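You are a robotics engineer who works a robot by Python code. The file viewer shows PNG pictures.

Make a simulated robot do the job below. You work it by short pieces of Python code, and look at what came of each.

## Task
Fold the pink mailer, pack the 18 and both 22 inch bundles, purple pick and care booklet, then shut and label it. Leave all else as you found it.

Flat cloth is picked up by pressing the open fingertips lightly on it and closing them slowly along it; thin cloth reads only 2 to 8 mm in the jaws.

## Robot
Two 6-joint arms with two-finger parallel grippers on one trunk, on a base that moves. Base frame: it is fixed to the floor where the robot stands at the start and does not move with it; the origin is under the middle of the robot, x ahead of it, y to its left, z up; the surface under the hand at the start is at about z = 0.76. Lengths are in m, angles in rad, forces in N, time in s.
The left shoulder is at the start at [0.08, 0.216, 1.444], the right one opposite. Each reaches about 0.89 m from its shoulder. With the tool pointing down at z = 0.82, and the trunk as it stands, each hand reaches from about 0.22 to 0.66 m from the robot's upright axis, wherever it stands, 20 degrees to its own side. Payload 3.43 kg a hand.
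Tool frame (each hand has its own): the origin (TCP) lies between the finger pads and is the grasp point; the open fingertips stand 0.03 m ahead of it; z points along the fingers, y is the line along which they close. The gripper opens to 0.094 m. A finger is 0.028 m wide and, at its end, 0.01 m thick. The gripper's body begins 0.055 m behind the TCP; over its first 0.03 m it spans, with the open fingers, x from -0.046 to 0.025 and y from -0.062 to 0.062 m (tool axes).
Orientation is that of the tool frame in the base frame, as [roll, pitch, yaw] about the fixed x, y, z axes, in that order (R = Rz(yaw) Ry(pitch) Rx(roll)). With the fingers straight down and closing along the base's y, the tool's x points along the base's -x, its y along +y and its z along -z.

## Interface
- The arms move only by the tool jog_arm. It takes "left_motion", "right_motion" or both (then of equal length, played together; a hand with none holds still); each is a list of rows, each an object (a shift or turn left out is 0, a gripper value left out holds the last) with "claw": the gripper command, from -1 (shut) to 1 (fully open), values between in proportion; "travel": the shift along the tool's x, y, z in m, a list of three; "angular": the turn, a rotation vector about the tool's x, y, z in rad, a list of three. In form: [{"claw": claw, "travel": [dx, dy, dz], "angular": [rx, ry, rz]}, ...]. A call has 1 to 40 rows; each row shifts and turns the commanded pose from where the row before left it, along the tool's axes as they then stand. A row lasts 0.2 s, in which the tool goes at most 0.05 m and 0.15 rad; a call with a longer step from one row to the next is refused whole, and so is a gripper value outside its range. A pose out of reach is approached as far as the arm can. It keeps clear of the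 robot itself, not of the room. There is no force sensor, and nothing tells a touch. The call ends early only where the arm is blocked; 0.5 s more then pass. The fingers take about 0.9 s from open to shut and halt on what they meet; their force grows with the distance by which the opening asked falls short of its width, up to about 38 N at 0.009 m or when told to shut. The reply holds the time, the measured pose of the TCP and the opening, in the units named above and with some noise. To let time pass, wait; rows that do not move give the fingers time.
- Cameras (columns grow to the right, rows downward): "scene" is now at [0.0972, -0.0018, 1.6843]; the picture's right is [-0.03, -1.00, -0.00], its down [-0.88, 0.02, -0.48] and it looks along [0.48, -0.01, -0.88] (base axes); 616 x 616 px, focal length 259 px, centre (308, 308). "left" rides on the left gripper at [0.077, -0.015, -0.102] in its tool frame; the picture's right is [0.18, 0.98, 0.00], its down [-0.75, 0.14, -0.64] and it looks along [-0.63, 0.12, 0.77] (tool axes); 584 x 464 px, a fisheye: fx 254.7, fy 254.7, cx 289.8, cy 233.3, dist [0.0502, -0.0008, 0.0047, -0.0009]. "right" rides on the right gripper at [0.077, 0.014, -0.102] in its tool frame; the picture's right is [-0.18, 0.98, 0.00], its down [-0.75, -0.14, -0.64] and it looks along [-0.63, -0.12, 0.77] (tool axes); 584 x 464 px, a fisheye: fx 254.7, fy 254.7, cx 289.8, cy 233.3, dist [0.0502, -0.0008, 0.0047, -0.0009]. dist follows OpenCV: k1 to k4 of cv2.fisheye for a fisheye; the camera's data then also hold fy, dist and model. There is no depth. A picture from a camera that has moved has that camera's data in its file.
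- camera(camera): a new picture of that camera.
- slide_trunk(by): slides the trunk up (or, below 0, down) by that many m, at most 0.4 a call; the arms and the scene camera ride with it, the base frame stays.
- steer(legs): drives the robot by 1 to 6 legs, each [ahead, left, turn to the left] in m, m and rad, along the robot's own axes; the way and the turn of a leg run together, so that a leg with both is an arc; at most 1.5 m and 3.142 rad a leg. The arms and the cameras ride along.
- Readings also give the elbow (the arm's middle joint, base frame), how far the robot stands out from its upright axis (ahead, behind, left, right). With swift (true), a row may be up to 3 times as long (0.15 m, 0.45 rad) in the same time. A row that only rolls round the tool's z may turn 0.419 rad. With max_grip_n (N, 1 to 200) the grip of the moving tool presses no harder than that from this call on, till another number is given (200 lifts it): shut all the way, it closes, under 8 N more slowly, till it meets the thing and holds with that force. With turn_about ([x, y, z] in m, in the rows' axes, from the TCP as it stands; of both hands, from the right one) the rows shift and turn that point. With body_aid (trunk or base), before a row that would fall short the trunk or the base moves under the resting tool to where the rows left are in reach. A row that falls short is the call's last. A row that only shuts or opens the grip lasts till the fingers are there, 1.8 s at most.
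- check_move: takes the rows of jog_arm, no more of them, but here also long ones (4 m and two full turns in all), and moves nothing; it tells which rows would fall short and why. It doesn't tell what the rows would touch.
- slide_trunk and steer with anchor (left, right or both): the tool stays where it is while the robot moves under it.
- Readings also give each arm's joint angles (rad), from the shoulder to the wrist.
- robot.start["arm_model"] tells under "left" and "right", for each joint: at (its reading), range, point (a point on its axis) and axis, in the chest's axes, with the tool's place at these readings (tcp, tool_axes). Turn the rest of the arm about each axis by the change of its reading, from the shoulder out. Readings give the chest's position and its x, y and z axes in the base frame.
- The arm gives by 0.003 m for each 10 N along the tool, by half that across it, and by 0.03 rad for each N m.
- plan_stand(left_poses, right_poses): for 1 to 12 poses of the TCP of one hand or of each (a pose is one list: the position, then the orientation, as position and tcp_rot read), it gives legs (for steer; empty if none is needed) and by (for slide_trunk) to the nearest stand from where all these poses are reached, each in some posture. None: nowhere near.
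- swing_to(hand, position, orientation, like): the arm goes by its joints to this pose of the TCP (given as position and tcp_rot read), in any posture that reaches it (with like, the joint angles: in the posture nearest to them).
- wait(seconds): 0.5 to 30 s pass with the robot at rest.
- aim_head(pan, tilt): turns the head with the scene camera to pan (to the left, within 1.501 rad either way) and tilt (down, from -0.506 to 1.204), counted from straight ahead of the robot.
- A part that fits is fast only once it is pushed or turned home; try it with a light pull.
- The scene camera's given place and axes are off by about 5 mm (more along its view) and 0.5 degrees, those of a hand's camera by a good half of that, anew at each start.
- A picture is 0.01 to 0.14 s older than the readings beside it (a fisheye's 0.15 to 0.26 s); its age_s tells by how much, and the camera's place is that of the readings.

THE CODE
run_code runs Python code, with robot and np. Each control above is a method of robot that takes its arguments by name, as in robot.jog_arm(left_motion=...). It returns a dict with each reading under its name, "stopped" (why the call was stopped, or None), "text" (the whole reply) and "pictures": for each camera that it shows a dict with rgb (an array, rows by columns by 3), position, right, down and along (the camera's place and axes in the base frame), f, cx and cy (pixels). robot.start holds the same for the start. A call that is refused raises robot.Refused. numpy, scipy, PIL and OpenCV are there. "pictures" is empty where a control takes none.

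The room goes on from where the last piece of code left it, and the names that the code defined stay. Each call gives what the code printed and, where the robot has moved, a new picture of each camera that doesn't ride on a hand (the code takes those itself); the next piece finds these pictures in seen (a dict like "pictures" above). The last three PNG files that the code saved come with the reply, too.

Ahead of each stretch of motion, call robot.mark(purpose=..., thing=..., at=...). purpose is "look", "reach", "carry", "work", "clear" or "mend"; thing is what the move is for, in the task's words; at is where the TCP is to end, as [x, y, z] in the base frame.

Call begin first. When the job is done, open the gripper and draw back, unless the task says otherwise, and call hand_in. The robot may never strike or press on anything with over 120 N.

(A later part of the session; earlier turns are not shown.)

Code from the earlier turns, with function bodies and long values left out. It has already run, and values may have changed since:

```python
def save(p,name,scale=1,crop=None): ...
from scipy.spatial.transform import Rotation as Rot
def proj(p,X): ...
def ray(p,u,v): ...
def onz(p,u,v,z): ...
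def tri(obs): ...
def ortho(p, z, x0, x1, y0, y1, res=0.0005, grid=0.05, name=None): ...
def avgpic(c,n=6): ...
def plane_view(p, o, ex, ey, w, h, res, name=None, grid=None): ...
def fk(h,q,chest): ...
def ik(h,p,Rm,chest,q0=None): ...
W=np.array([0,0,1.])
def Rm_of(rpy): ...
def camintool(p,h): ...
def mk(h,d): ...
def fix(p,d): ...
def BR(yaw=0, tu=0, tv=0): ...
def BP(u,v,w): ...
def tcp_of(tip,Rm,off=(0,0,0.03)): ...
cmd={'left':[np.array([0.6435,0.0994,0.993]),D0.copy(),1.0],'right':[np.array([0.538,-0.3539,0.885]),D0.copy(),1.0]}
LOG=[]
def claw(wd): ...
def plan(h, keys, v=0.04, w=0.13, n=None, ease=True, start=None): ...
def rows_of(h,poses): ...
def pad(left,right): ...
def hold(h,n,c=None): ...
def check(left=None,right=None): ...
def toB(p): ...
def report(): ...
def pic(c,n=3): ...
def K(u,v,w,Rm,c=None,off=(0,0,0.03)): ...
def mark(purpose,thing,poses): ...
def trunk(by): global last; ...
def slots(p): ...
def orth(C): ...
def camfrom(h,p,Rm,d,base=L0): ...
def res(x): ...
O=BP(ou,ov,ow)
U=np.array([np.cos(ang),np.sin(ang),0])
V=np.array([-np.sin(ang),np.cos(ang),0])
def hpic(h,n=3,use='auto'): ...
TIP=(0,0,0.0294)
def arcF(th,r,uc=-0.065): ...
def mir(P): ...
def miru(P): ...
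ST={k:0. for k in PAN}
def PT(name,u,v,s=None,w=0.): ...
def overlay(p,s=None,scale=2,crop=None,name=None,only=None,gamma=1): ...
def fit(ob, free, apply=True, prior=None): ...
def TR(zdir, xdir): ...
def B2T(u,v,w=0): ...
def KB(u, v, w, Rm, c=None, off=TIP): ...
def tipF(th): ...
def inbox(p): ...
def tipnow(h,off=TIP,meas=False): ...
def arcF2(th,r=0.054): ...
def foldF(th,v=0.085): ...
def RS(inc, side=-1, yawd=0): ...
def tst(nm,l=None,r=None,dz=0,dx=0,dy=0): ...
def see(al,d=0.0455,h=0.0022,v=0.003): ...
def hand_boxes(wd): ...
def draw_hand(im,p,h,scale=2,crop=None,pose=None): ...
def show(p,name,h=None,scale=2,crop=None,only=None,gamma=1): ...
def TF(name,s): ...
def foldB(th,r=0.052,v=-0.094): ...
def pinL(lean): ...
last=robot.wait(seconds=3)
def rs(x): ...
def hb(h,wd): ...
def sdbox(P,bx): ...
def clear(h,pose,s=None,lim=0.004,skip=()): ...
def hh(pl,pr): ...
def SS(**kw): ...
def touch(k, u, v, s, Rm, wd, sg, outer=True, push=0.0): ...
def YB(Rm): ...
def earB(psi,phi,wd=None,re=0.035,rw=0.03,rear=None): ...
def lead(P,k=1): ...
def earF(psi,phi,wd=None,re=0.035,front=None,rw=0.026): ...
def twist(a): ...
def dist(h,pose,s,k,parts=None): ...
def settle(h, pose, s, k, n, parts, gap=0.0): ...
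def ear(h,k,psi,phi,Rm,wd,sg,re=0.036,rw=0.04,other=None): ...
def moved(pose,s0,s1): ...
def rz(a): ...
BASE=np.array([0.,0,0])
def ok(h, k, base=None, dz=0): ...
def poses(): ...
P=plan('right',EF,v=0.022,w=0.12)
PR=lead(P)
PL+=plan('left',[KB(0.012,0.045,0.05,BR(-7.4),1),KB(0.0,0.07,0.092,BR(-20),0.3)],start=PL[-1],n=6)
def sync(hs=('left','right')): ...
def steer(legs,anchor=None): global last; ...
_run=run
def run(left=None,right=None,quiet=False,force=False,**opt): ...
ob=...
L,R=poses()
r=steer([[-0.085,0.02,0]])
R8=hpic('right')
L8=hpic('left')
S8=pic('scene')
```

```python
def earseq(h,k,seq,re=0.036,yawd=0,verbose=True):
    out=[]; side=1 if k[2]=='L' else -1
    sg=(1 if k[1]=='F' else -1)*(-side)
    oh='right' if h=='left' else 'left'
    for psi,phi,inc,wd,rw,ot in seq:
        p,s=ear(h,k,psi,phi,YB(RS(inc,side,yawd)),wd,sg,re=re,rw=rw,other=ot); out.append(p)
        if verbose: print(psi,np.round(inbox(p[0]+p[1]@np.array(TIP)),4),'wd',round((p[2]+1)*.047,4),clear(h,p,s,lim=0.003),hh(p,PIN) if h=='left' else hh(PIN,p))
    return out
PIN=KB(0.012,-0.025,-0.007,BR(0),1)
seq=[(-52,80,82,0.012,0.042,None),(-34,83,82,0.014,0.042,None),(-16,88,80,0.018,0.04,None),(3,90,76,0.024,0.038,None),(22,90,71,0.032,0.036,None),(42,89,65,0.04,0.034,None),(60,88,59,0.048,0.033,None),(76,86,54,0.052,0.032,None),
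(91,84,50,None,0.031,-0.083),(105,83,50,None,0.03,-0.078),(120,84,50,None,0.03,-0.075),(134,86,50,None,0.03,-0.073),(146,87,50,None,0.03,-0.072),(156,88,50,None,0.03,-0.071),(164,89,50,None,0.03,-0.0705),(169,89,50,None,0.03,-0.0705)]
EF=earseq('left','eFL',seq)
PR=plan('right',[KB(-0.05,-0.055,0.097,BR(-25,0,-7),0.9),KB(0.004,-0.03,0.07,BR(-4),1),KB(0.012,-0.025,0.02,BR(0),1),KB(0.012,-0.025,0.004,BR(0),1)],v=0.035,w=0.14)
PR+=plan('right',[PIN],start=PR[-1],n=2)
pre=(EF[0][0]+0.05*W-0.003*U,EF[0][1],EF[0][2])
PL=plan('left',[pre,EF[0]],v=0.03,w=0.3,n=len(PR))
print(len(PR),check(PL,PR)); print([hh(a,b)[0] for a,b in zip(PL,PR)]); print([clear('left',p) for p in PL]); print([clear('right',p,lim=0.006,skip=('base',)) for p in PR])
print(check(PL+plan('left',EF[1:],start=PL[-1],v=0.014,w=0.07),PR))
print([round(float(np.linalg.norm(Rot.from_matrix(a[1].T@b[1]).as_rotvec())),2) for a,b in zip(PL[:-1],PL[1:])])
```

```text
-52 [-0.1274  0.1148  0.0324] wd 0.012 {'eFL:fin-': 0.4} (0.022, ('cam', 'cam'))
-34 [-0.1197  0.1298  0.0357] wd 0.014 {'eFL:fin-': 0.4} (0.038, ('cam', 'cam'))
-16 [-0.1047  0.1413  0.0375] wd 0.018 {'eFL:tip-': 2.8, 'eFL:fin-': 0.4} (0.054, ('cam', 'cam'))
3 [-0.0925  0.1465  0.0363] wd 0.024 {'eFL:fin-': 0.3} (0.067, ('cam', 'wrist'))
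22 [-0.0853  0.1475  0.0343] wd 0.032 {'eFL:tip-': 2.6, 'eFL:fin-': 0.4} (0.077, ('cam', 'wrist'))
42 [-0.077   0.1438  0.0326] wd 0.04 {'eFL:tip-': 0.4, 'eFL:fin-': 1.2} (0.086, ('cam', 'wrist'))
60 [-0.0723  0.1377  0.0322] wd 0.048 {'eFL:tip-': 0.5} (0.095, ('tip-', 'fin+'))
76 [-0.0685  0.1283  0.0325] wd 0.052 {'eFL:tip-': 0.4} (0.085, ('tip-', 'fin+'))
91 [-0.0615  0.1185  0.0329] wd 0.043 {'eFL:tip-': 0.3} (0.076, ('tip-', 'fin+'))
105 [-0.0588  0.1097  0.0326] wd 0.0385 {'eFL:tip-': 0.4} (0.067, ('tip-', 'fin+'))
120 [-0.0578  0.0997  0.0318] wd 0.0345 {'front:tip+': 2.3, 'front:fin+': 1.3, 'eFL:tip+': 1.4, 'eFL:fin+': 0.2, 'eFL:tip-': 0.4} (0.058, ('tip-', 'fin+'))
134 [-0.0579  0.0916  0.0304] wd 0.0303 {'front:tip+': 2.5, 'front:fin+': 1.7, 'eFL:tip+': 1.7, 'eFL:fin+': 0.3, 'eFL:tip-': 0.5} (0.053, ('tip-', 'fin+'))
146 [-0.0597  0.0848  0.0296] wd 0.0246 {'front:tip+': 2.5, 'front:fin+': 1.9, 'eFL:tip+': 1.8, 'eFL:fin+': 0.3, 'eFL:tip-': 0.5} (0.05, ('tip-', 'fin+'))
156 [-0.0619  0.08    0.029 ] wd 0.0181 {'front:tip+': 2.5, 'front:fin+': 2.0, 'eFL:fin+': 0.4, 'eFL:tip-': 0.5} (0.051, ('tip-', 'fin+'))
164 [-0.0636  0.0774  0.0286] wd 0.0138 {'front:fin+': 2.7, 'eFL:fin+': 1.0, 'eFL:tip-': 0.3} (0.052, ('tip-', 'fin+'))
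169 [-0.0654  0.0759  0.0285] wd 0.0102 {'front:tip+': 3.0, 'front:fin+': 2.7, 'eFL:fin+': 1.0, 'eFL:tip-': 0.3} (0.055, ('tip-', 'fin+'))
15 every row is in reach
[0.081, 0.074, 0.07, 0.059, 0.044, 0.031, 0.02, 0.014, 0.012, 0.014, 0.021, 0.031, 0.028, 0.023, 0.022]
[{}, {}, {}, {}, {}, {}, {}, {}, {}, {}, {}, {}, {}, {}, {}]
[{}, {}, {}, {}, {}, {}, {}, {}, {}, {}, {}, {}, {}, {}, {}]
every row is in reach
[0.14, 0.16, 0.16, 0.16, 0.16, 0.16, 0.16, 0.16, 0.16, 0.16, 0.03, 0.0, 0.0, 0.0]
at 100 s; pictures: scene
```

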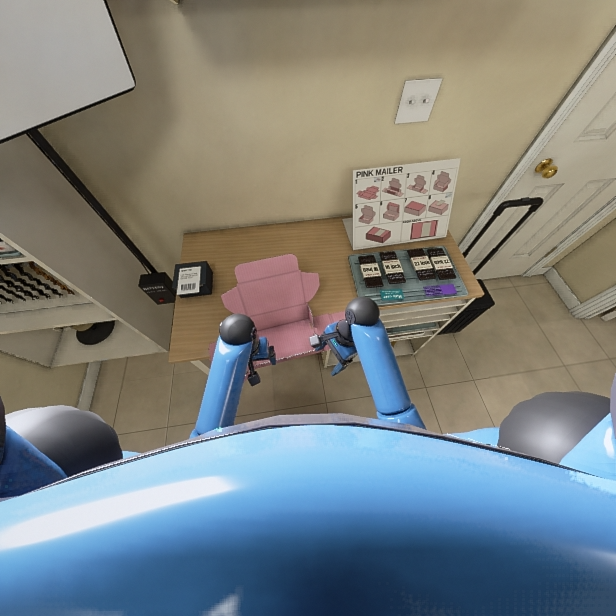

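```python
PIN=KB(0.016,-0.034,-0.0075,BR(8),1)
PR=plan('right',[KB(-0.05,-0.07,0.097,BR(-20,0,-7),0.9),KB(0.008,-0.04,0.07,BR(3),1),KB(0.016,-0.034,0.02,BR(8),1),KB(0.016,-0.034,0.004,BR(8),1)],v=0.035,w=0.14)
PR+=plan('right',[PIN],start=PR[-1],n=2)
pre=(EF[0][0]+0.05*W-0.008*U+0.006*V,EF[0][1],EF[0][2])
PL=plan('left',[pre,EF[0]]+EF[1:],v=0.016,w=0.145,n=None)
PL=plan('left',[pre,EF[0]],v=0.03,w=0.25,n=17)
PL+=plan('left',EF[1:],start=PL[-1],v=0.014,w=0.07)
print(len(PR),len(PL)); hs=[hh(a,PR[min(i,len(PR)-1)])[0] for i,a in enumerate(PL)]; print(hs)
cl=[clear('right',p,lim=0.005,skip=('base',)) for p in PR]; print(cl)
print(max(np.linalg.norm(Rot.from_matrix(a[1].T@b[1]).as_rotvec()) for a,b in zip(PL[:-1],PL[1:])))
assert min(hs)>0.025 and not any(cl)
mark('reach','pink mailer: front left ear',PL[:17])
run(left=PL[:17],right=PR)
L9=hpic('left'); R9=hpic('right'); show(L9,'l.png','left'); show(R9,'r.png')
PLrest=PL[17:]
```

```text
16 33
[0.084, 0.082, 0.081, 0.08, 0.068, 0.058, 0.05, 0.045, 0.043, 0.042, 0.043, 0.049, 0.064, 0.061, 0.054, 0.048, 0.045, 0.05, 0.059, 0.068, 0.075, 0.082, 0.089, 0.094, 0.1, 0.106, 0.1, 0.092, 0.083, 0.07, 0.06, 0.056, 0.058]
[{}, {}, {}, {}, {}, {}, {}, {}, {}, {}, {}, {}, {}, {}, {}, {}]
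0.1386698318522227
left tip(box) [-0.3174  0.1191  0.0308] meas-cmd [-0.0008 -0.0012 -0.001 ] rot err [ 0.1 -0.3 -0.3] w 0.0116 q [-0.12 -0.45  0.    2.13  0.13 -1.62  1.93]
right tip(box) [-0.1545 -0.0112  0.0028] meas-cmd [ 0.0025 -0.0004  0.0109] rot err [ 0.  -0.1 -0.3] w 0.0938 q [-0.62  0.3   0.    1.27  0.   -1.57  0.25]
chest [-0.1001, 0.0218, 1.3686] t 105.0
at 105 s; pictures: scene, l.png, r.png
```

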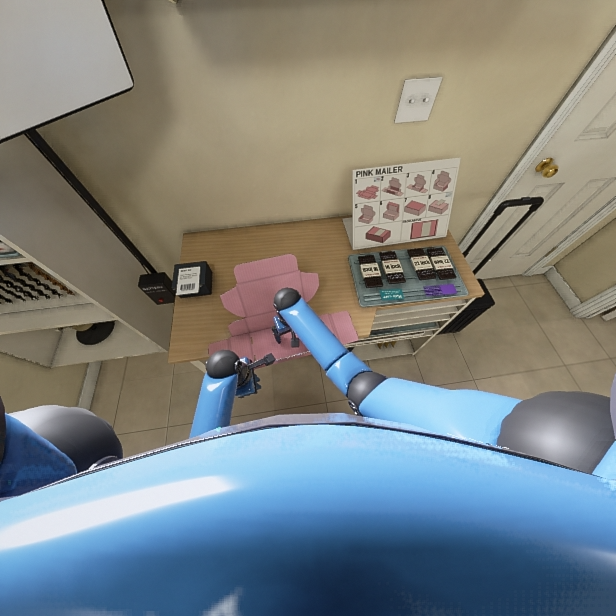

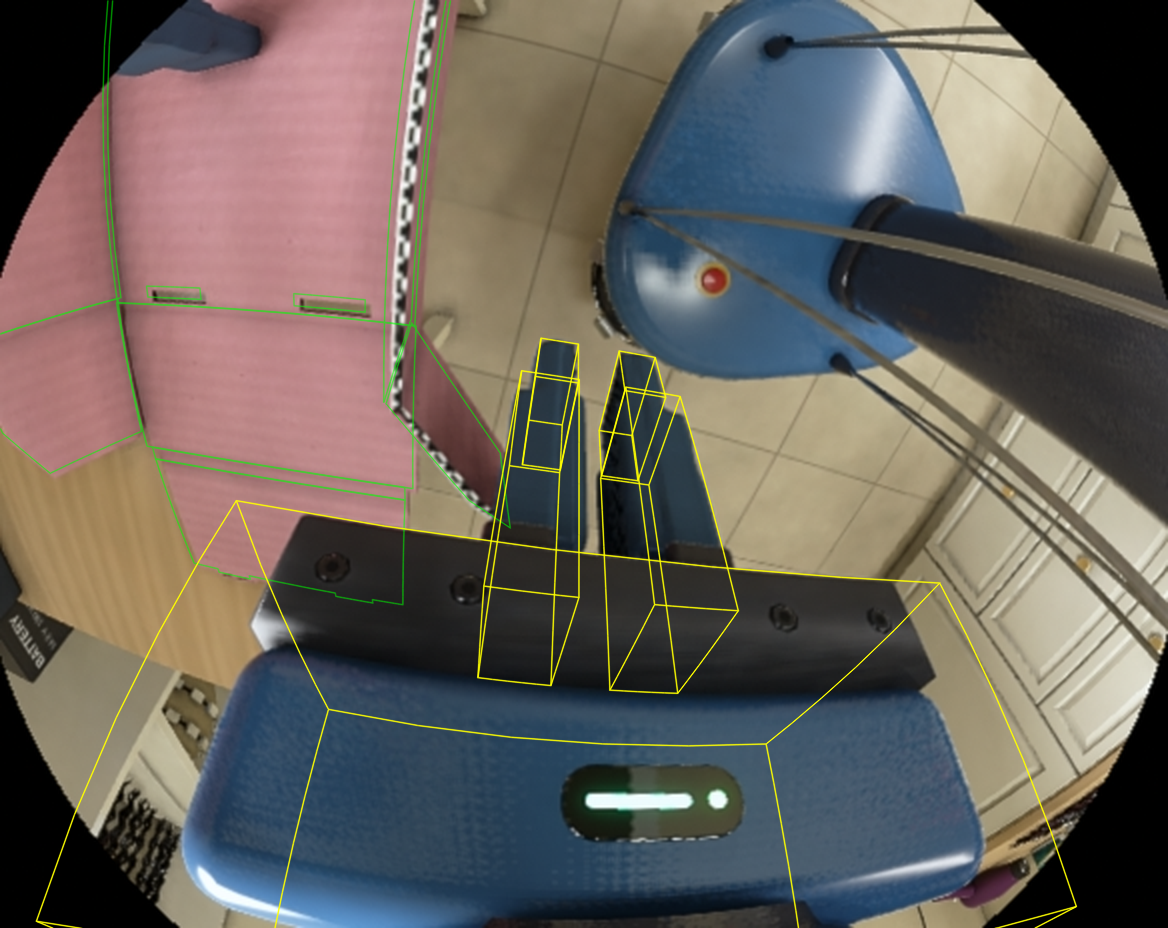

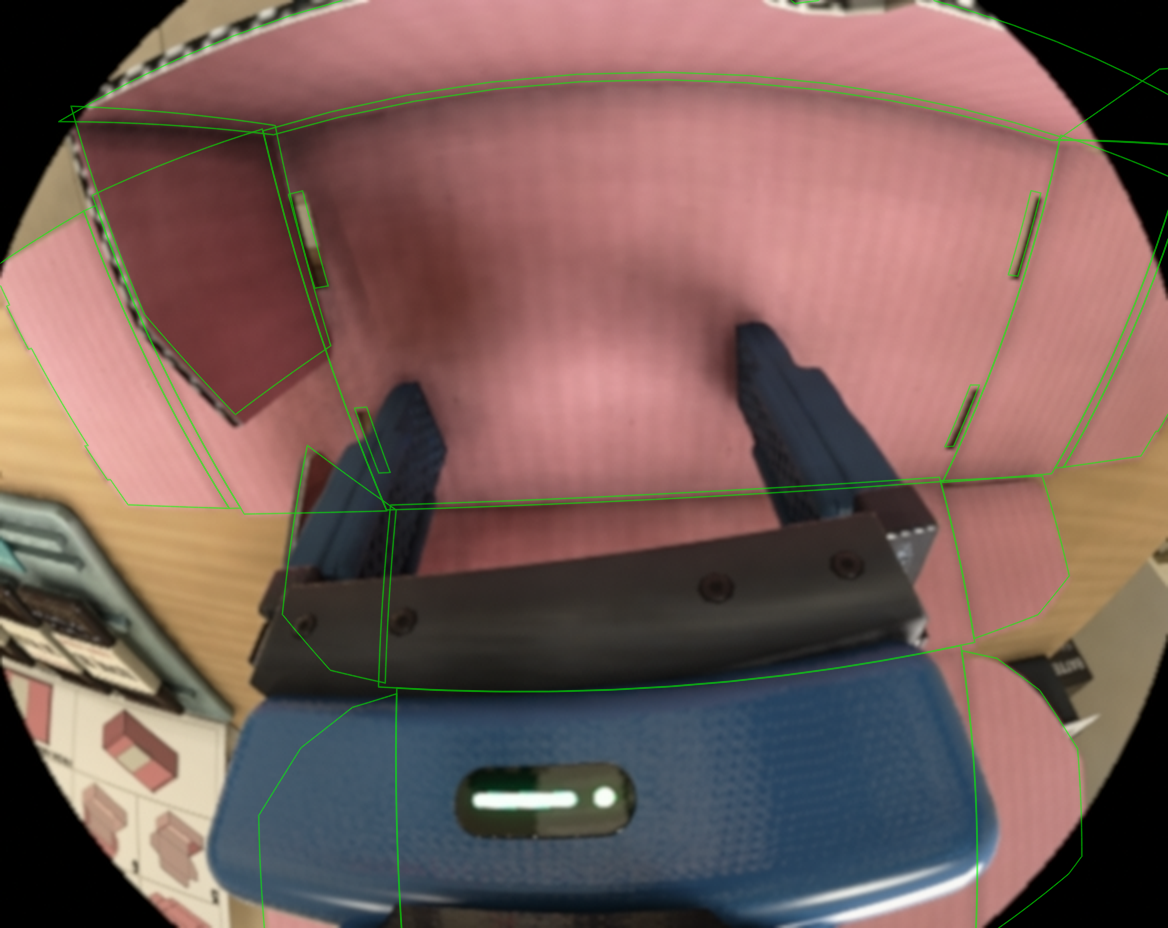

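```python
P=lead(PLrest); P[-1]=(P[-1][0],P[-1][1],claw(0.008)); P[-2]=(P[-2][0],P[-2][1],claw(0.008))
mark('work','pink mailer: front left ear',P)
run(left=P)
ST.update(front=88,eFL=168)
L9=hpic('left'); R9=hpic('right'); show(L9,'l.png'); show(R9,'r.png')
```

```text
left tip(box) [-0.2501  0.0916  0.0281] meas-cmd [0.0002 0.0029 0.0002] rot err [ 0.3 -0.4  0.4] w 0.01 q [ 0.29 -0.3   0.    1.86  0.69 -1.58  1.52]
right tip(box) [-0.1549 -0.0105  0.0026] meas-cmd [0.0022 0.0003 0.0107] rot err [ 0.1 -0.   0.3] w 0.0933 q [-0.62  0.3   0.    1.27  0.   -1.57  0.24]
chest [-0.0983, 0.0229, 1.3687] t 108.9
at 109 s; pictures: scene, l.png, r.png
```

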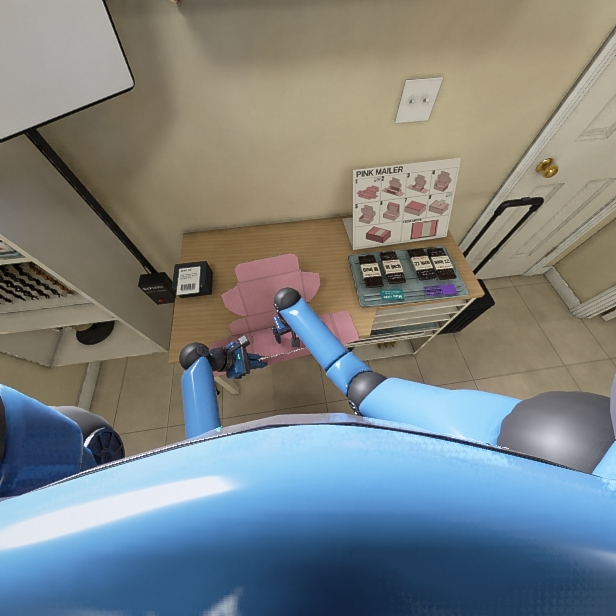

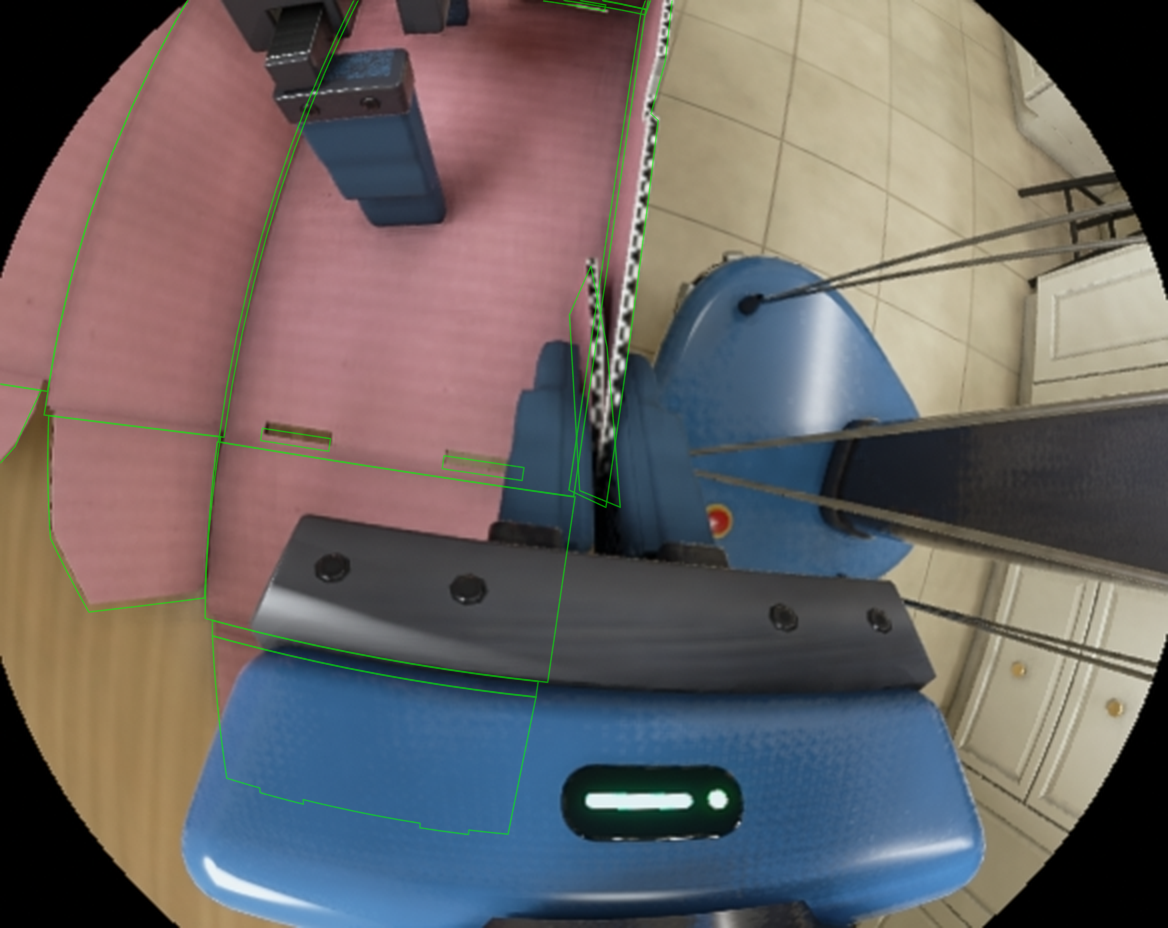

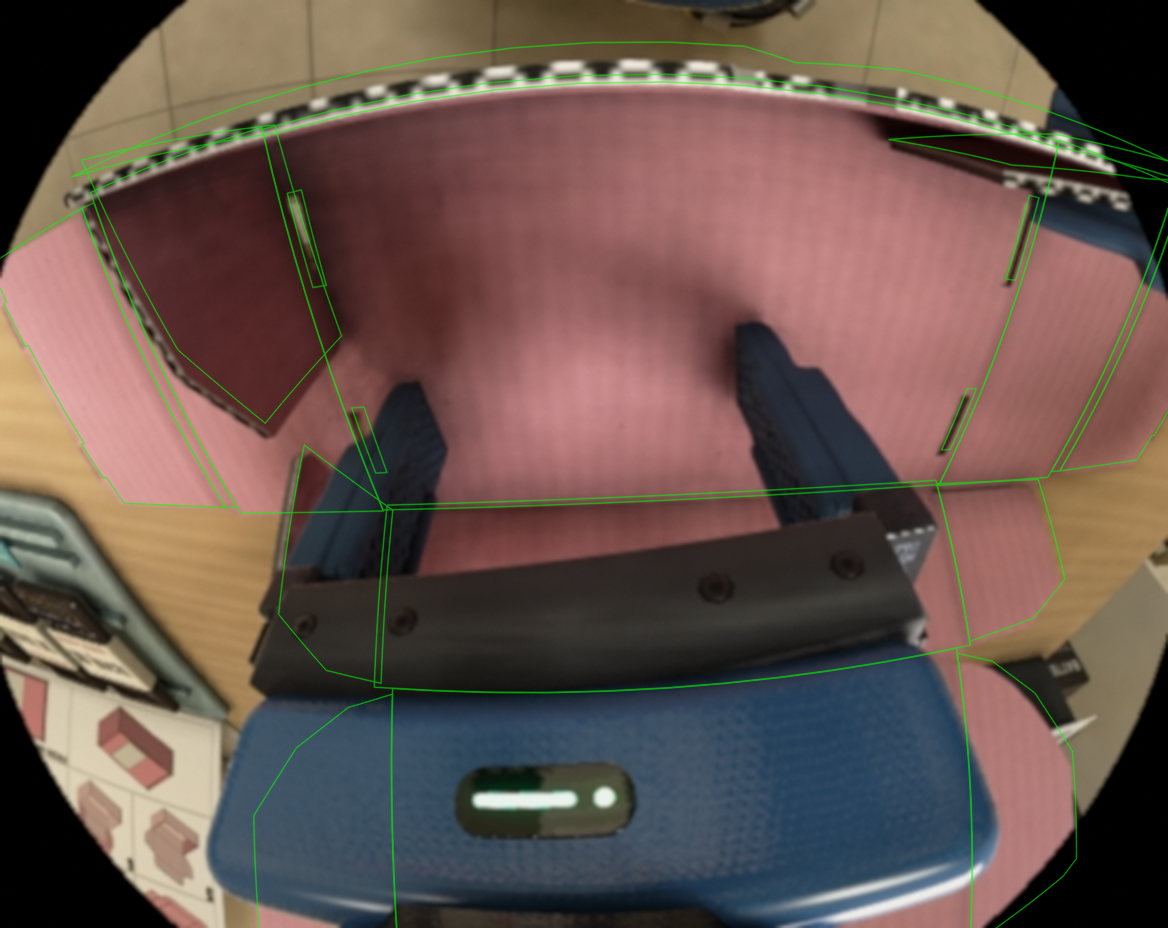

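```python
ob=[(L9,'base',0.035,0.1067,298/2,433/2),(R9,'base',-0.035,0.1067,1019/2,243/2),(R9,'base',0.035,0.1067,956/2,424/2),(R9,'base',-0.035,-0.1067,303/2,238/2),(R9,'front',-0.135,-0.11,72/2,203/2)]
fit(ob,['du','dv','yaw','front'])
save(L9,'l.png',6,(200,190,300,270))
rel=[(150,88,50,None,0.03,-0.0725),(130,87,50,None,0.031,-0.076),(110,86,48,None,0.032,-0.081),(92,85,46,None,0.033,-0.086),(76,84,43,0.046,0.036,None)]
E1=earseq('left','eFL',rel)
ST.update(eFL=93,front=81)
seq=[(-14,63,17,0.012,0.032,None),(0,66,17,0.014,0.032,None),(14,76,17,0.018,0.031,None),(32,82,17,0.026,0.03,None),(52,83,17,0.036,0.03,None),(72,82,17,0.046,0.03,None),
(91,80,17,None,0.03,0.086),(106,80,17,None,0.03,0.080),(121,82,17,None,0.03,0.076),(135,84,17,None,0.03,0.074),(147,86,17,None,0.03,0.0725),(157,87,17,None,0.03,0.0715),(164,87,17,None,0.03,0.071),(169,87,17,None,0.03,0.071)]
E2=earseq('left','eBL',seq,re=0.034)
print(clear('right',(np.array(last['right_position']),cmd['right'][1],1),SS(back=87),lim=0.01,skip=('base',)))
```

```text
{'du': -0.1767, 'dv': 0.0192, 'yaw': 6.3175, 'front': 91.8846} res [-2.   0.2 -0.2 -1.4 -1.  -1.1 -0.9  0.6  1.2 -0.5]
150 [-0.0608  0.0827  0.0291] wd 0.0234 {'eFL:fin+': 1.9, 'eFL:tip-': 0.5} (0.054, ('tip-', 'fin+'))
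130 [-0.0587  0.0934  0.031 ] wd 0.0346 {'eFL:tip-': 0.4} (0.06, ('tip-', 'fin+'))
110 [-0.0593  0.1075  0.0328] wd 0.0433 {'eFL:tip-': 0.4} (0.073, ('tip-', 'fin+'))
92 [-0.0627  0.118   0.0343] wd 0.0465 {'eFL:tip-': 0.4} (0.083, ('tip-', 'fin+'))
76 [-0.0672  0.1285  0.0375] wd 0.046 {'eFL:tip-': 0.4} (0.095, ('tip-', 'fin+'))
-14 [0.124  0.1365 0.0111] wd 0.012 {'eBL:fin+': 0.4} (0.132, ('tip+', 'fin+'))
0 [0.1091 0.1441 0.0202] wd 0.014 {'eBL:fin+': 0.3} (0.129, ('tip+', 'fin+'))
14 [0.0898 0.1453 0.0282] wd 0.018 {'eBL:tip+': 1.2, 'eBL:fin+': 0.3} (0.12, ('tip+', 'fin+'))
32 [0.0776 0.1424 0.0297] wd 0.026 {'eBL:tip+': 0.5} (0.111, ('tip+', 'fin+'))
52 [0.0714 0.1356 0.0308] wd 0.036 {'eBL:tip+': 0.4} (0.102, ('tip+', 'fin+'))
72 [0.0693 0.125  0.0322] wd 0.046 {'eBL:tip+': 0.5} (0.09, ('tip+', 'fin+'))
91 [0.0652 0.1126 0.0337] wd 0.0416 {'eBL:tip+': 0.3} (0.078, ('tip+', 'fin+'))
106 [0.0624 0.1041 0.0336] wd 0.0352 {'eBL:tip+': 0.3} (0.069, ('tip+', 'fin+'))
121 [0.0611 0.0958 0.0323] wd 0.0298 {'back:tip-': 1.9, 'back:fin-': 2.5, 'eBL:tip+': 0.4, 'eBL:tip-': 0.6, 'eBL:fin-': 2.8} (0.062, ('tip+', 'fin+'))
135 [0.0616 0.0889 0.0309] wd 0.0249 {'back:tip-': 2.0, 'back:fin-': 1.7, 'eBL:tip+': 0.4, 'eBL:tip-': 1.7, 'eBL:fin-': 0.2} (0.056, ('tip+', 'fin+'))
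147 [0.0627 0.0838 0.0297] wd 0.0196 {'back:tip-': 2.5, 'back:fin-': 2.0, 'eBL:tip+': 0.3, 'eBL:tip-': 2.8, 'eBL:fin-': 0.5} (0.052, ('tip+', 'fin+'))
157 [0.0642 0.0805 0.0291] wd 0.0145 {'back:tip-': 2.4, 'back:fin-': 2.0, 'eBL:tip+': 0.5, 'eBL:fin-': 0.3} (0.051, ('tip+', 'fin+'))
164 [0.0657 0.0787 0.0289] wd 0.0107 {'back:tip-': 1.9, 'back:fin-': 1.5, 'eBL:tip+': 0.3, 'eBL:fin-': -0.2} (0.051, ('tip+', 'fin+'))
169 [0.0672 0.0776 0.0288] wd 0.0077 {'back:tip-': 1.9, 'back:fin-': 1.5, 'eBL:tip+': 0.4, 'eBL:tip-': 2.8, 'eBL:fin-': -0.2} (0.052, ('tip+', 'fin+'))
{'lid:bump': 3.1}
at 109 s; pictures: l.png
```

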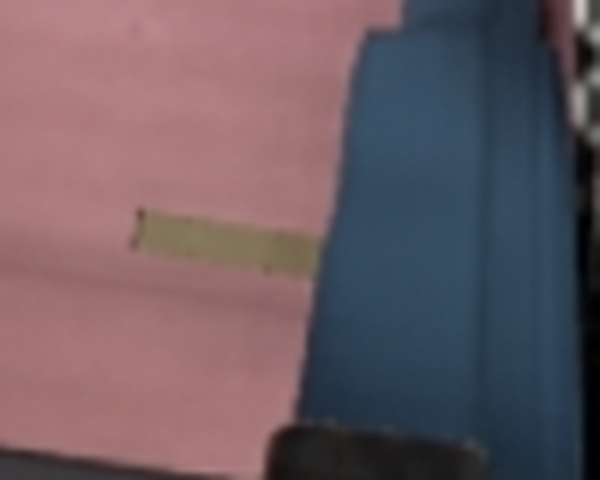

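```python
R17=RS(17,1)
T=[KB(-0.045,0.165,0.046,RS(36,1),claw(0.035)),KB(0.04,0.198,0.042,RS(24,1),claw(0.016)),KB(0.112,0.192,0.034,R17,claw(0.012)),KB(0.127,0.165,0.031,R17,claw(0.012)),KB(0.12,0.147,0.03,R17,claw(0.012))]
P1=plan('left',E1+T,v=0.024,w=0.10)
for p in P1[4:]: print(np.round(inbox(p[0]+p[1]@np.array(TIP)),3),clear('left',p,lim=0.006))
P2=plan('left',[KB(0.104,0.146,0.03,R17,claw(0.014))]+E2[2:],start=P1[-1],v=0.012,w=0.07)
print(len(P1),len(P2),check(P1+P2))
assert not any(clear('left',p,lim=0.002) for p in P1[6:])
mark('reach','pink mailer: rear left ear',P1); run(left=lead(P1),quiet=True)
L10=hpic('left',2)
mark('work','pink mailer: rear left ear',P2); run(left=lead(P2))
show(L10,'l0.png','left')
ST.update(back=87,eBL=168)
L11=hpic('left'); R11=hpic('right'); show(L11,'l.png'); show(R11,'r.png')
```

```text
[-0.051  0.159  0.045] {}
[-0.035  0.174  0.046] {}
[-0.016  0.184  0.046] {}
[0.005 0.192 0.045] {}
[0.026 0.197 0.043] {}
[0.048 0.198 0.041] {}
[0.07  0.197 0.039] {}
[0.092 0.195 0.037] {}
[0.114 0.191 0.034] {}
[0.126 0.173 0.032] {}
[0.124 0.155 0.03 ] {}
[0.12  0.147 0.03 ] {}
16 12 left hand would fall short: row 13, 14 (row 13: the arm is stretched; short by 0.009 m and 0.0 rad; another posture of the arm reaches the last pose; with body_aid the robot looks for a place from which the rows are in reach)
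Traceback (most recent call last):
  File "code83", line 8, in <module>
    mark('reach','pink mailer: rear left ear',P1); run(left=lead(P1),quiet=True)
                                                   ~~~^^^^^^^^^^^^^^^^^^^^^^^^^^
  File "code77", line 4, in run
    if 'fall short' in t and not force: raise RuntimeError(t)
                                        ^^^^^^^^^^^^^^^^^^^^^
RuntimeError: left hand would fall short: row 13, 14 (row 13: the arm is stretched; short by 0.009 m and 0.0 rad; the last pose is in reach with the trunk moved by -0.1 m; with body_aid the robot looks for a place from which the rows are in reach)
at 109 s; pictures: scene
```

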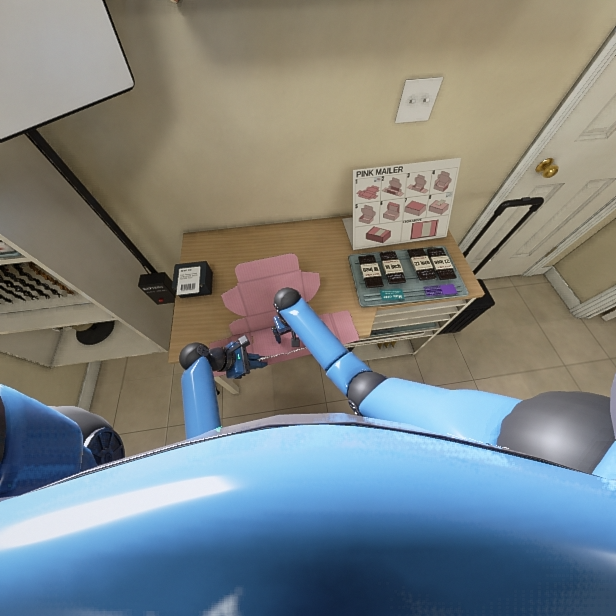

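```python
R27=RS(27,1)
T=[KB(-0.045,0.165,0.046,RS(38,1),claw(0.035)),KB(0.04,0.198,0.042,RS(31,1),claw(0.016)),KB(0.112,0.194,0.034,R27,claw(0.012)),KB(0.129,0.167,0.029,R27,claw(0.012)),KB(0.122,0.147,0.027,R27,claw(0.012))]
P1=plan('left',E1+T,v=0.024,w=0.10)
for p in P1[10:]: print(np.round(inbox(p[0]+p[1]@np.array(TIP)),3),clear('left',p,SS(back=63,eBL=0),lim=0.008))
seq2=[(14,76,25,0.018,0.03,None),(32,82,23,0.026,0.03,None),(52,83,21,0.036,0.03,None),(72,82,19,0.046,0.03,None)]+seq[6:]
E2=earseq('left','eBL',seq2,re=0.034,verbose=False)
P2=plan('left',[KB(0.105,0.146,0.028,RS(26,1),claw(0.014))]+E2,start=P1[-1],v=0.012,w=0.07)
print(len(P1),len(P2),check(P1+P2))
for p in P1[10:]: print(np.round(ik('left',p[0],p[1],np.array(last['chest position']))[0],2))
```

```text
[0.073 0.198 0.039] {}
[0.095 0.197 0.037] {}
[0.116 0.192 0.033] {}
[0.129 0.174 0.03 ] {}
[0.126 0.155 0.028] {}
[0.122 0.147 0.027] {}
16 12 every row is in reach
[ 0.69  0.26  0.    1.05  0.95 -1.83  1.11]
[ 0.67  0.35  0.    0.9   0.97 -1.78  1.07]
[ 0.64  0.44  0.    0.74  0.97 -1.73  1.03]
[ 0.59  0.47  0.    0.67  0.99 -1.67  1.03]
[ 0.56  0.43  0.    0.73  1.01 -1.66  1.06]
[ 0.54  0.4   0.    0.77  1.02 -1.65  1.08]
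at 109 s; pictures: scene
```

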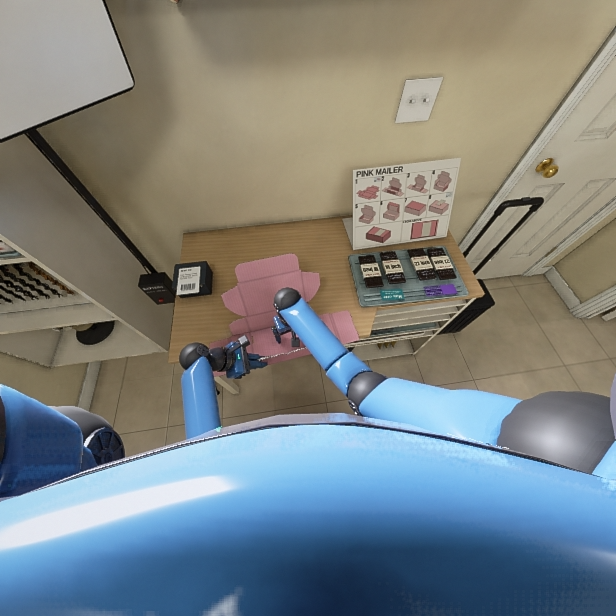

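```python
S9=pic('scene'); save(S9,'s.png',4,(0,120,260,440))
print('floor corner',np.round(onz(S9,168,351,0),3))
for z in (0.6,0.9,1.2): print(z,np.round(onz(S9,2,238,z),3))
print([np.round(p[0]-0.30*p[1][:,2],3) for p in P1[8:14]])
```

```text
floor corner [0.592 0.932 0.   ]
0.6 [1.022 1.625 0.6  ]
0.9 [0.717 1.149 0.9  ]
1.2 [0.413 0.672 1.2  ]
[array([0.253, 0.571, 0.978]), array([0.273, 0.582, 0.968]), array([0.294, 0.591, 0.959]), array([0.315, 0.598, 0.95 ]), array([0.337, 0.599, 0.944]), array([0.353, 0.584, 0.941])]
at 109 s; pictures: s.png
```

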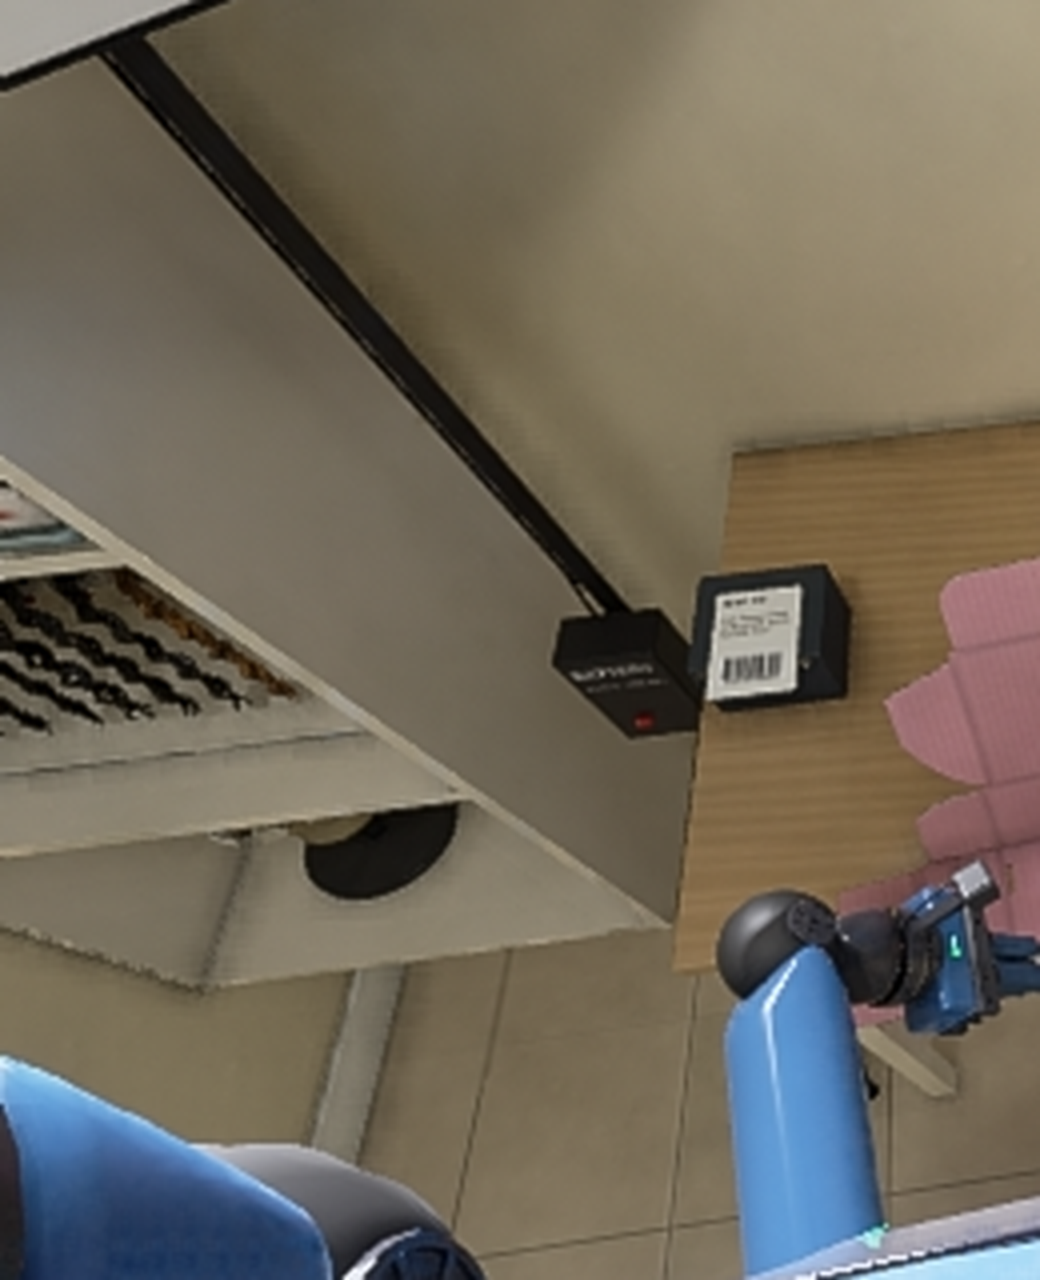

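```python
mark('reach','pink mailer: rear left ear',P1); run(left=lead(P1),quiet=True)
ST.update(back=63,eBL=0); L10=hpic('left',2); show(L10,'l0.png','left')
mark('work','pink mailer: rear left ear',P2); run(left=lead(P2))
ST.update(back=87,eBL=168)
L11=hpic('left'); R11=hpic('right'); show(L11,'l.png'); show(R11,'r.png')
```

```text
left tip(box) [-0.1181  0.1092  0.0307] meas-cmd [0.0002 0.0061 0.0017] rot err [-0.6 -0.6  0.1] w 0.0071 q [ 0.47  0.22  0.    0.92  1.21 -1.66  1.08]
right tip(box) [-0.1542 -0.0096  0.0019] meas-cmd [0.0029 0.0012 0.01  ] rot err [-0.  -0.  -0.4] w 0.0933 q [-0.61  0.3   0.    1.27  0.   -1.57  0.24]
chest [-0.0992, 0.0232, 1.3687] t 115.9
at 116 s; pictures: scene, l0.png, l.png, r.png
```

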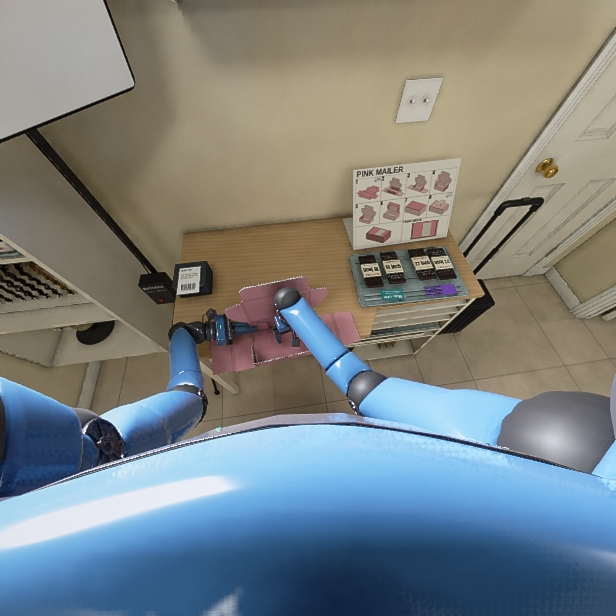

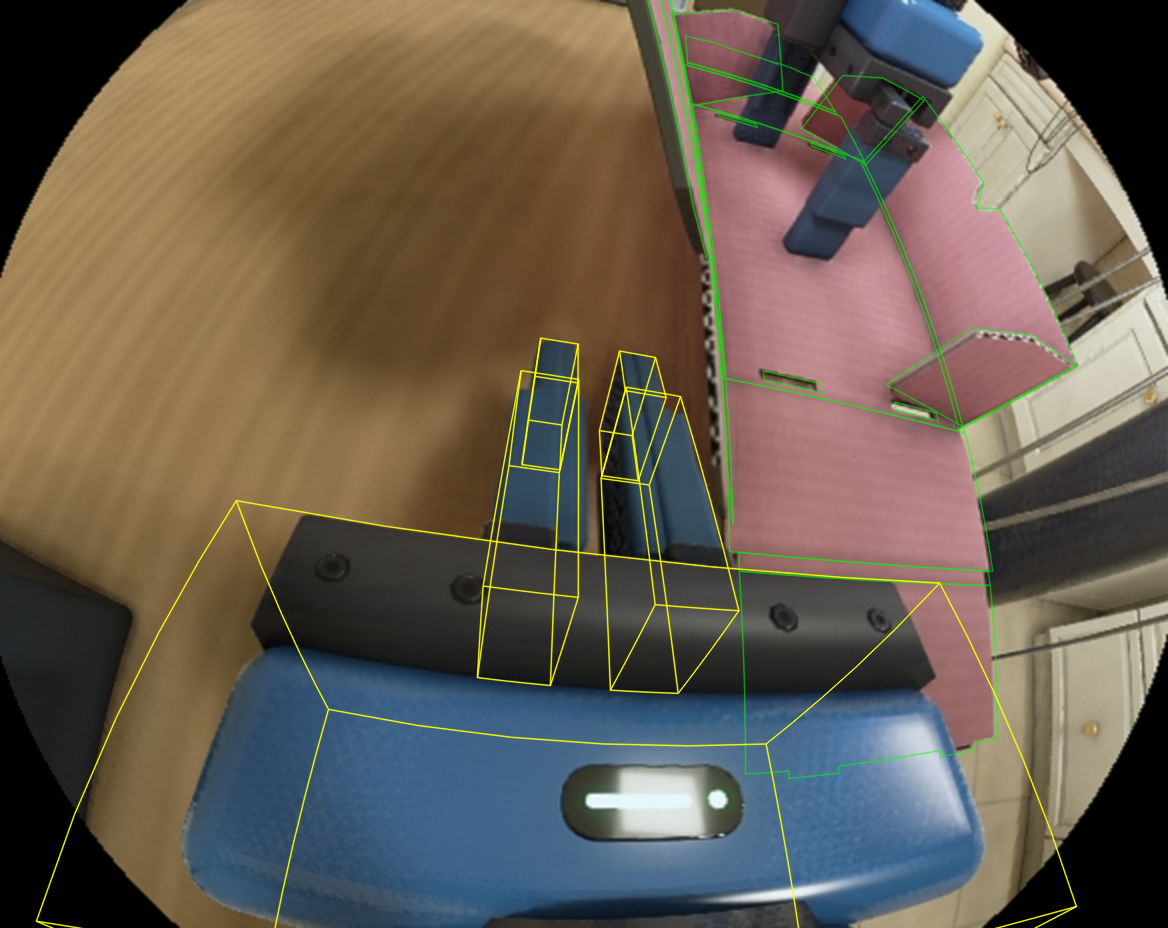

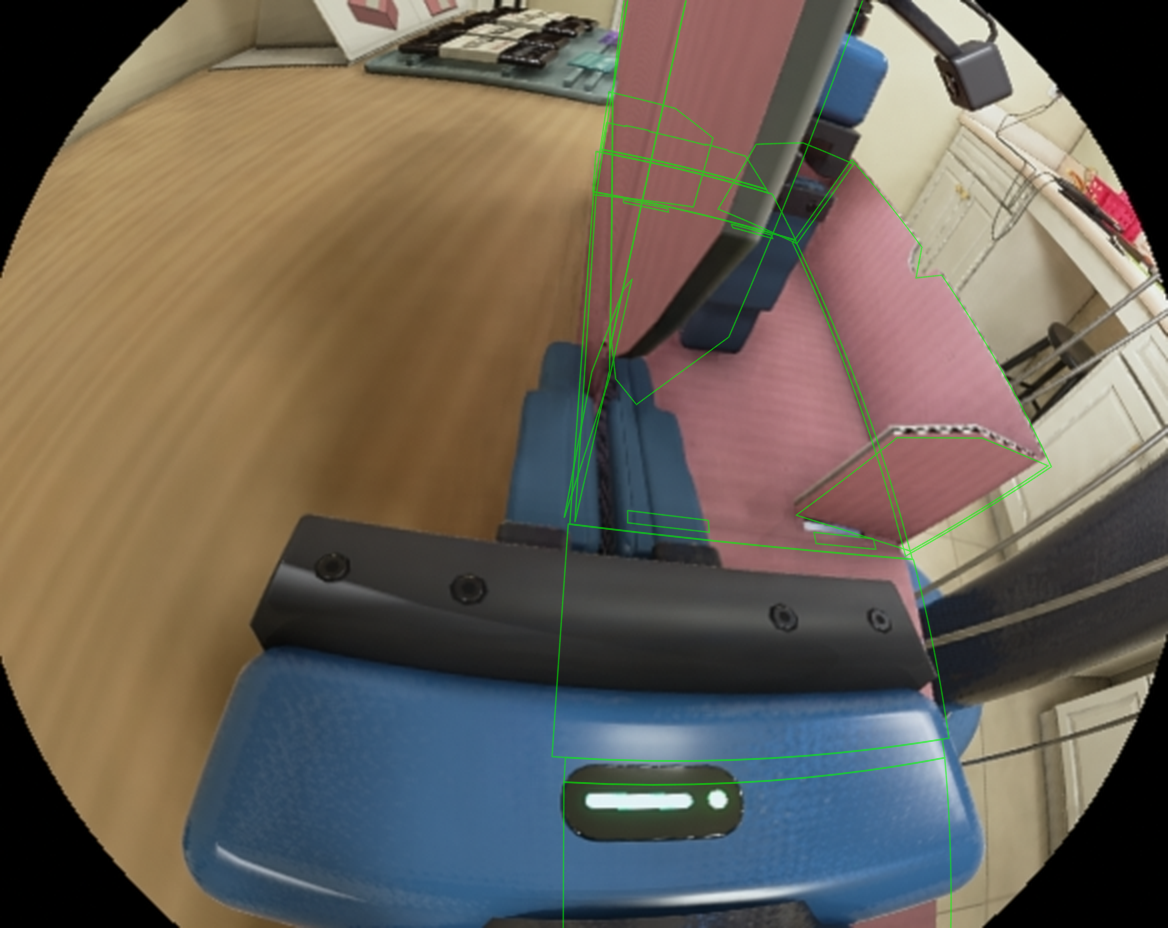

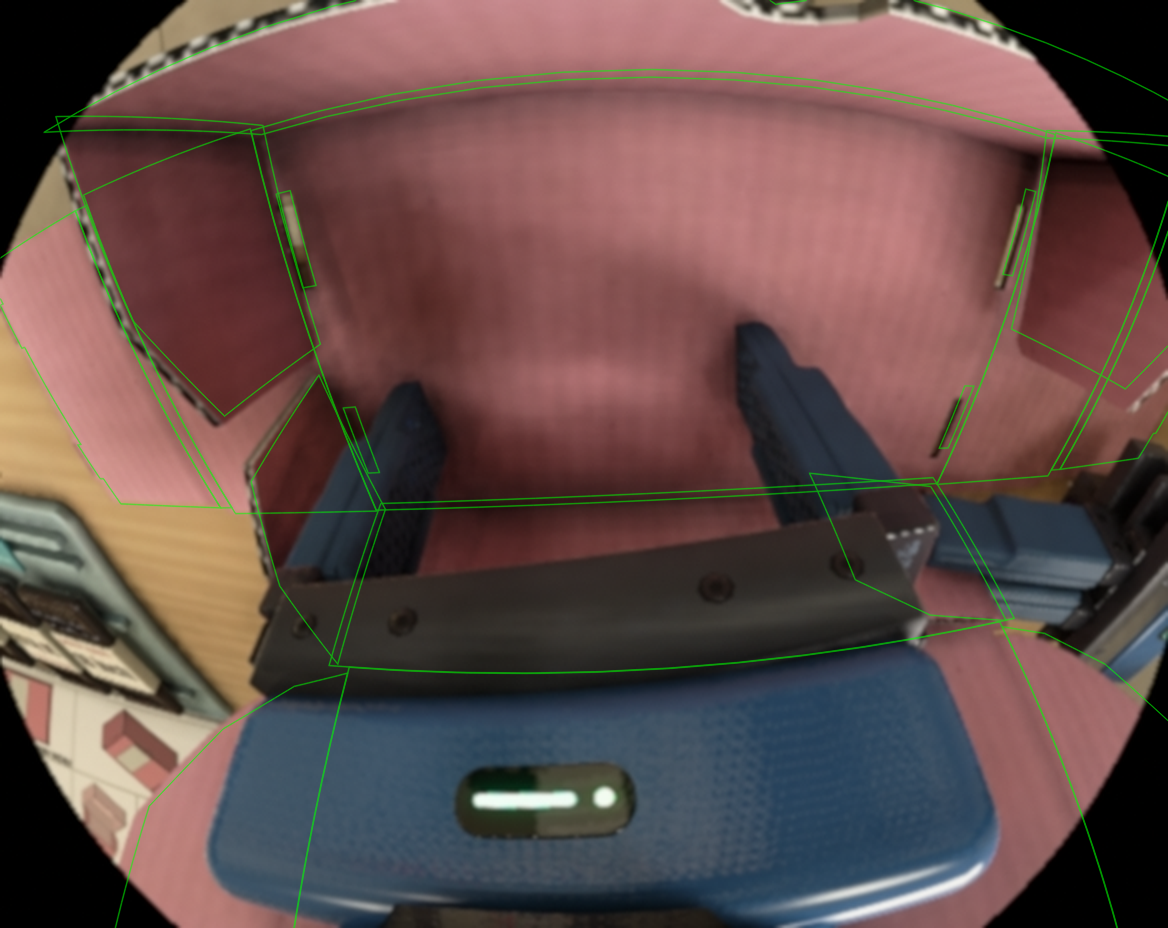

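```python
ob=[(R11,'base',-0.035,0.1067,1010/2,247/2),(R11,'base',0.035,0.1067,947/2,428/2),(R11,'base',-0.035,-0.1067,297/2,240/2),(R11,'eFR',-0.117,-0.172,219/2,424/2)]
fit(ob,['du','dv','yaw','front'])
def tabled(h,pose):
    # least distance from the hand to the table top's front section
    t,Rm,c=pose; d=9
    for n,bx in hb(h,(c+1)*0.047).items():
        G=np.stack(np.meshgrid(*[np.linspace(*b,9) for b in bx]),-1).reshape(-1,3)@Rm.T+t
        G=(G-O)@np.stack([U,V,W],1)
        x=min(sdbox(G,((-0.196,0.38),(-0.29,0.41),(-0.035,-0.0015))).min(),sdbox(G,((-0.092,0.38),(-0.75,0.41),(-0.035,0.012))).min() if G[:,1].min()<-0.27 else 9)
        if x<d: d,w=x,n
    return round(float(d)*1000,1),w
s0=dict(ST)
g=inbox(tipnow('left',(0,0,0.015)))
Rg,tg=TF('base',s0); gp=toB(Rg@g+tg)
dy=-3.5; c=gp[:2]+rz(dy)[:2,:2]@(np.array([s0['du'],s0['dv']])-gp[:2])
s1=SS(du=c[0]+0.005,dv=c[1],yaw=s0['yaw']+dy)
pl=moved(cmd['left'],s0,s1); ST.update(s1); ST['dv']-=0.004
print(np.round(toB(PT('iR',-0.061,-0.2535)),4))
R45=BR(0,0,-45)
keys=[(cmd['right'][0]+0.045*W-0.008*U,BR(s0['yaw']+8),0.7),KB(-0.005,-0.05,0.088,BR(6,0,-8),-0.2),KB(-0.02,-0.15,0.09,BR(2,0,-28),-1),K(-0.214,-0.25,0.045,R45,-1)]
PR=hold('right',2)+plan('right',keys,v=0.036,w=0.13)
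PL=hold('left',5,-1); PL+=plan('left',[(pl[0],pl[1],-1)],start=PL[-1],n=5)
print(len(PR),[clear('right',p,skip=('base',)) for p in PR]); print(check(PL,PR))
mark('reach','pink mailer: right side wall',PR)
run(left=PL,right=PR)
R12=hpic('right'); L12=hpic('left'); S12=pic('scene')
show(R12,'r.png'); show(L12,'l.png'); show(S12,'s.png',scale=5,crop=(190,230,390,410))
```

```text
{'du': -0.1737, 'dv': 0.0177, 'yaw': 5.2663, 'front': 80.8418} res [ 1.5  0.3 -0.   0.4 -1.7  2.2  0.7 -1.9]
[-0.2279 -0.2381  0.    ]
14 [{'lid:bump': 2.5}, {'lid:bump': 2.5}, {}, {}, {}, {}, {}, {}, {}, {}, {}, {}, {}, {}]
every row is in reach
left tip(box) [-0.113   0.1027  0.0305] meas-cmd [ 0.0015 -0.0003  0.0015] rot err [-0.8  0.  -0.2] w 0.0049 q [ 0.44  0.29  0.    0.82  1.19 -1.69  1.05]
right tip(box) [-0.2144 -0.2502  0.0451] meas-cmd [-0.0004 -0.0001  0.0002] rot err [-0.1 -0.   0.1] w 0.0 q [ 0.37  0.1   0.    1.46  0.72 -1.91 -0.37]
chest [-0.0973, 0.0215, 1.3678] t 119.6
at 120 s; pictures: scene, r.png, l.png, s.png
```

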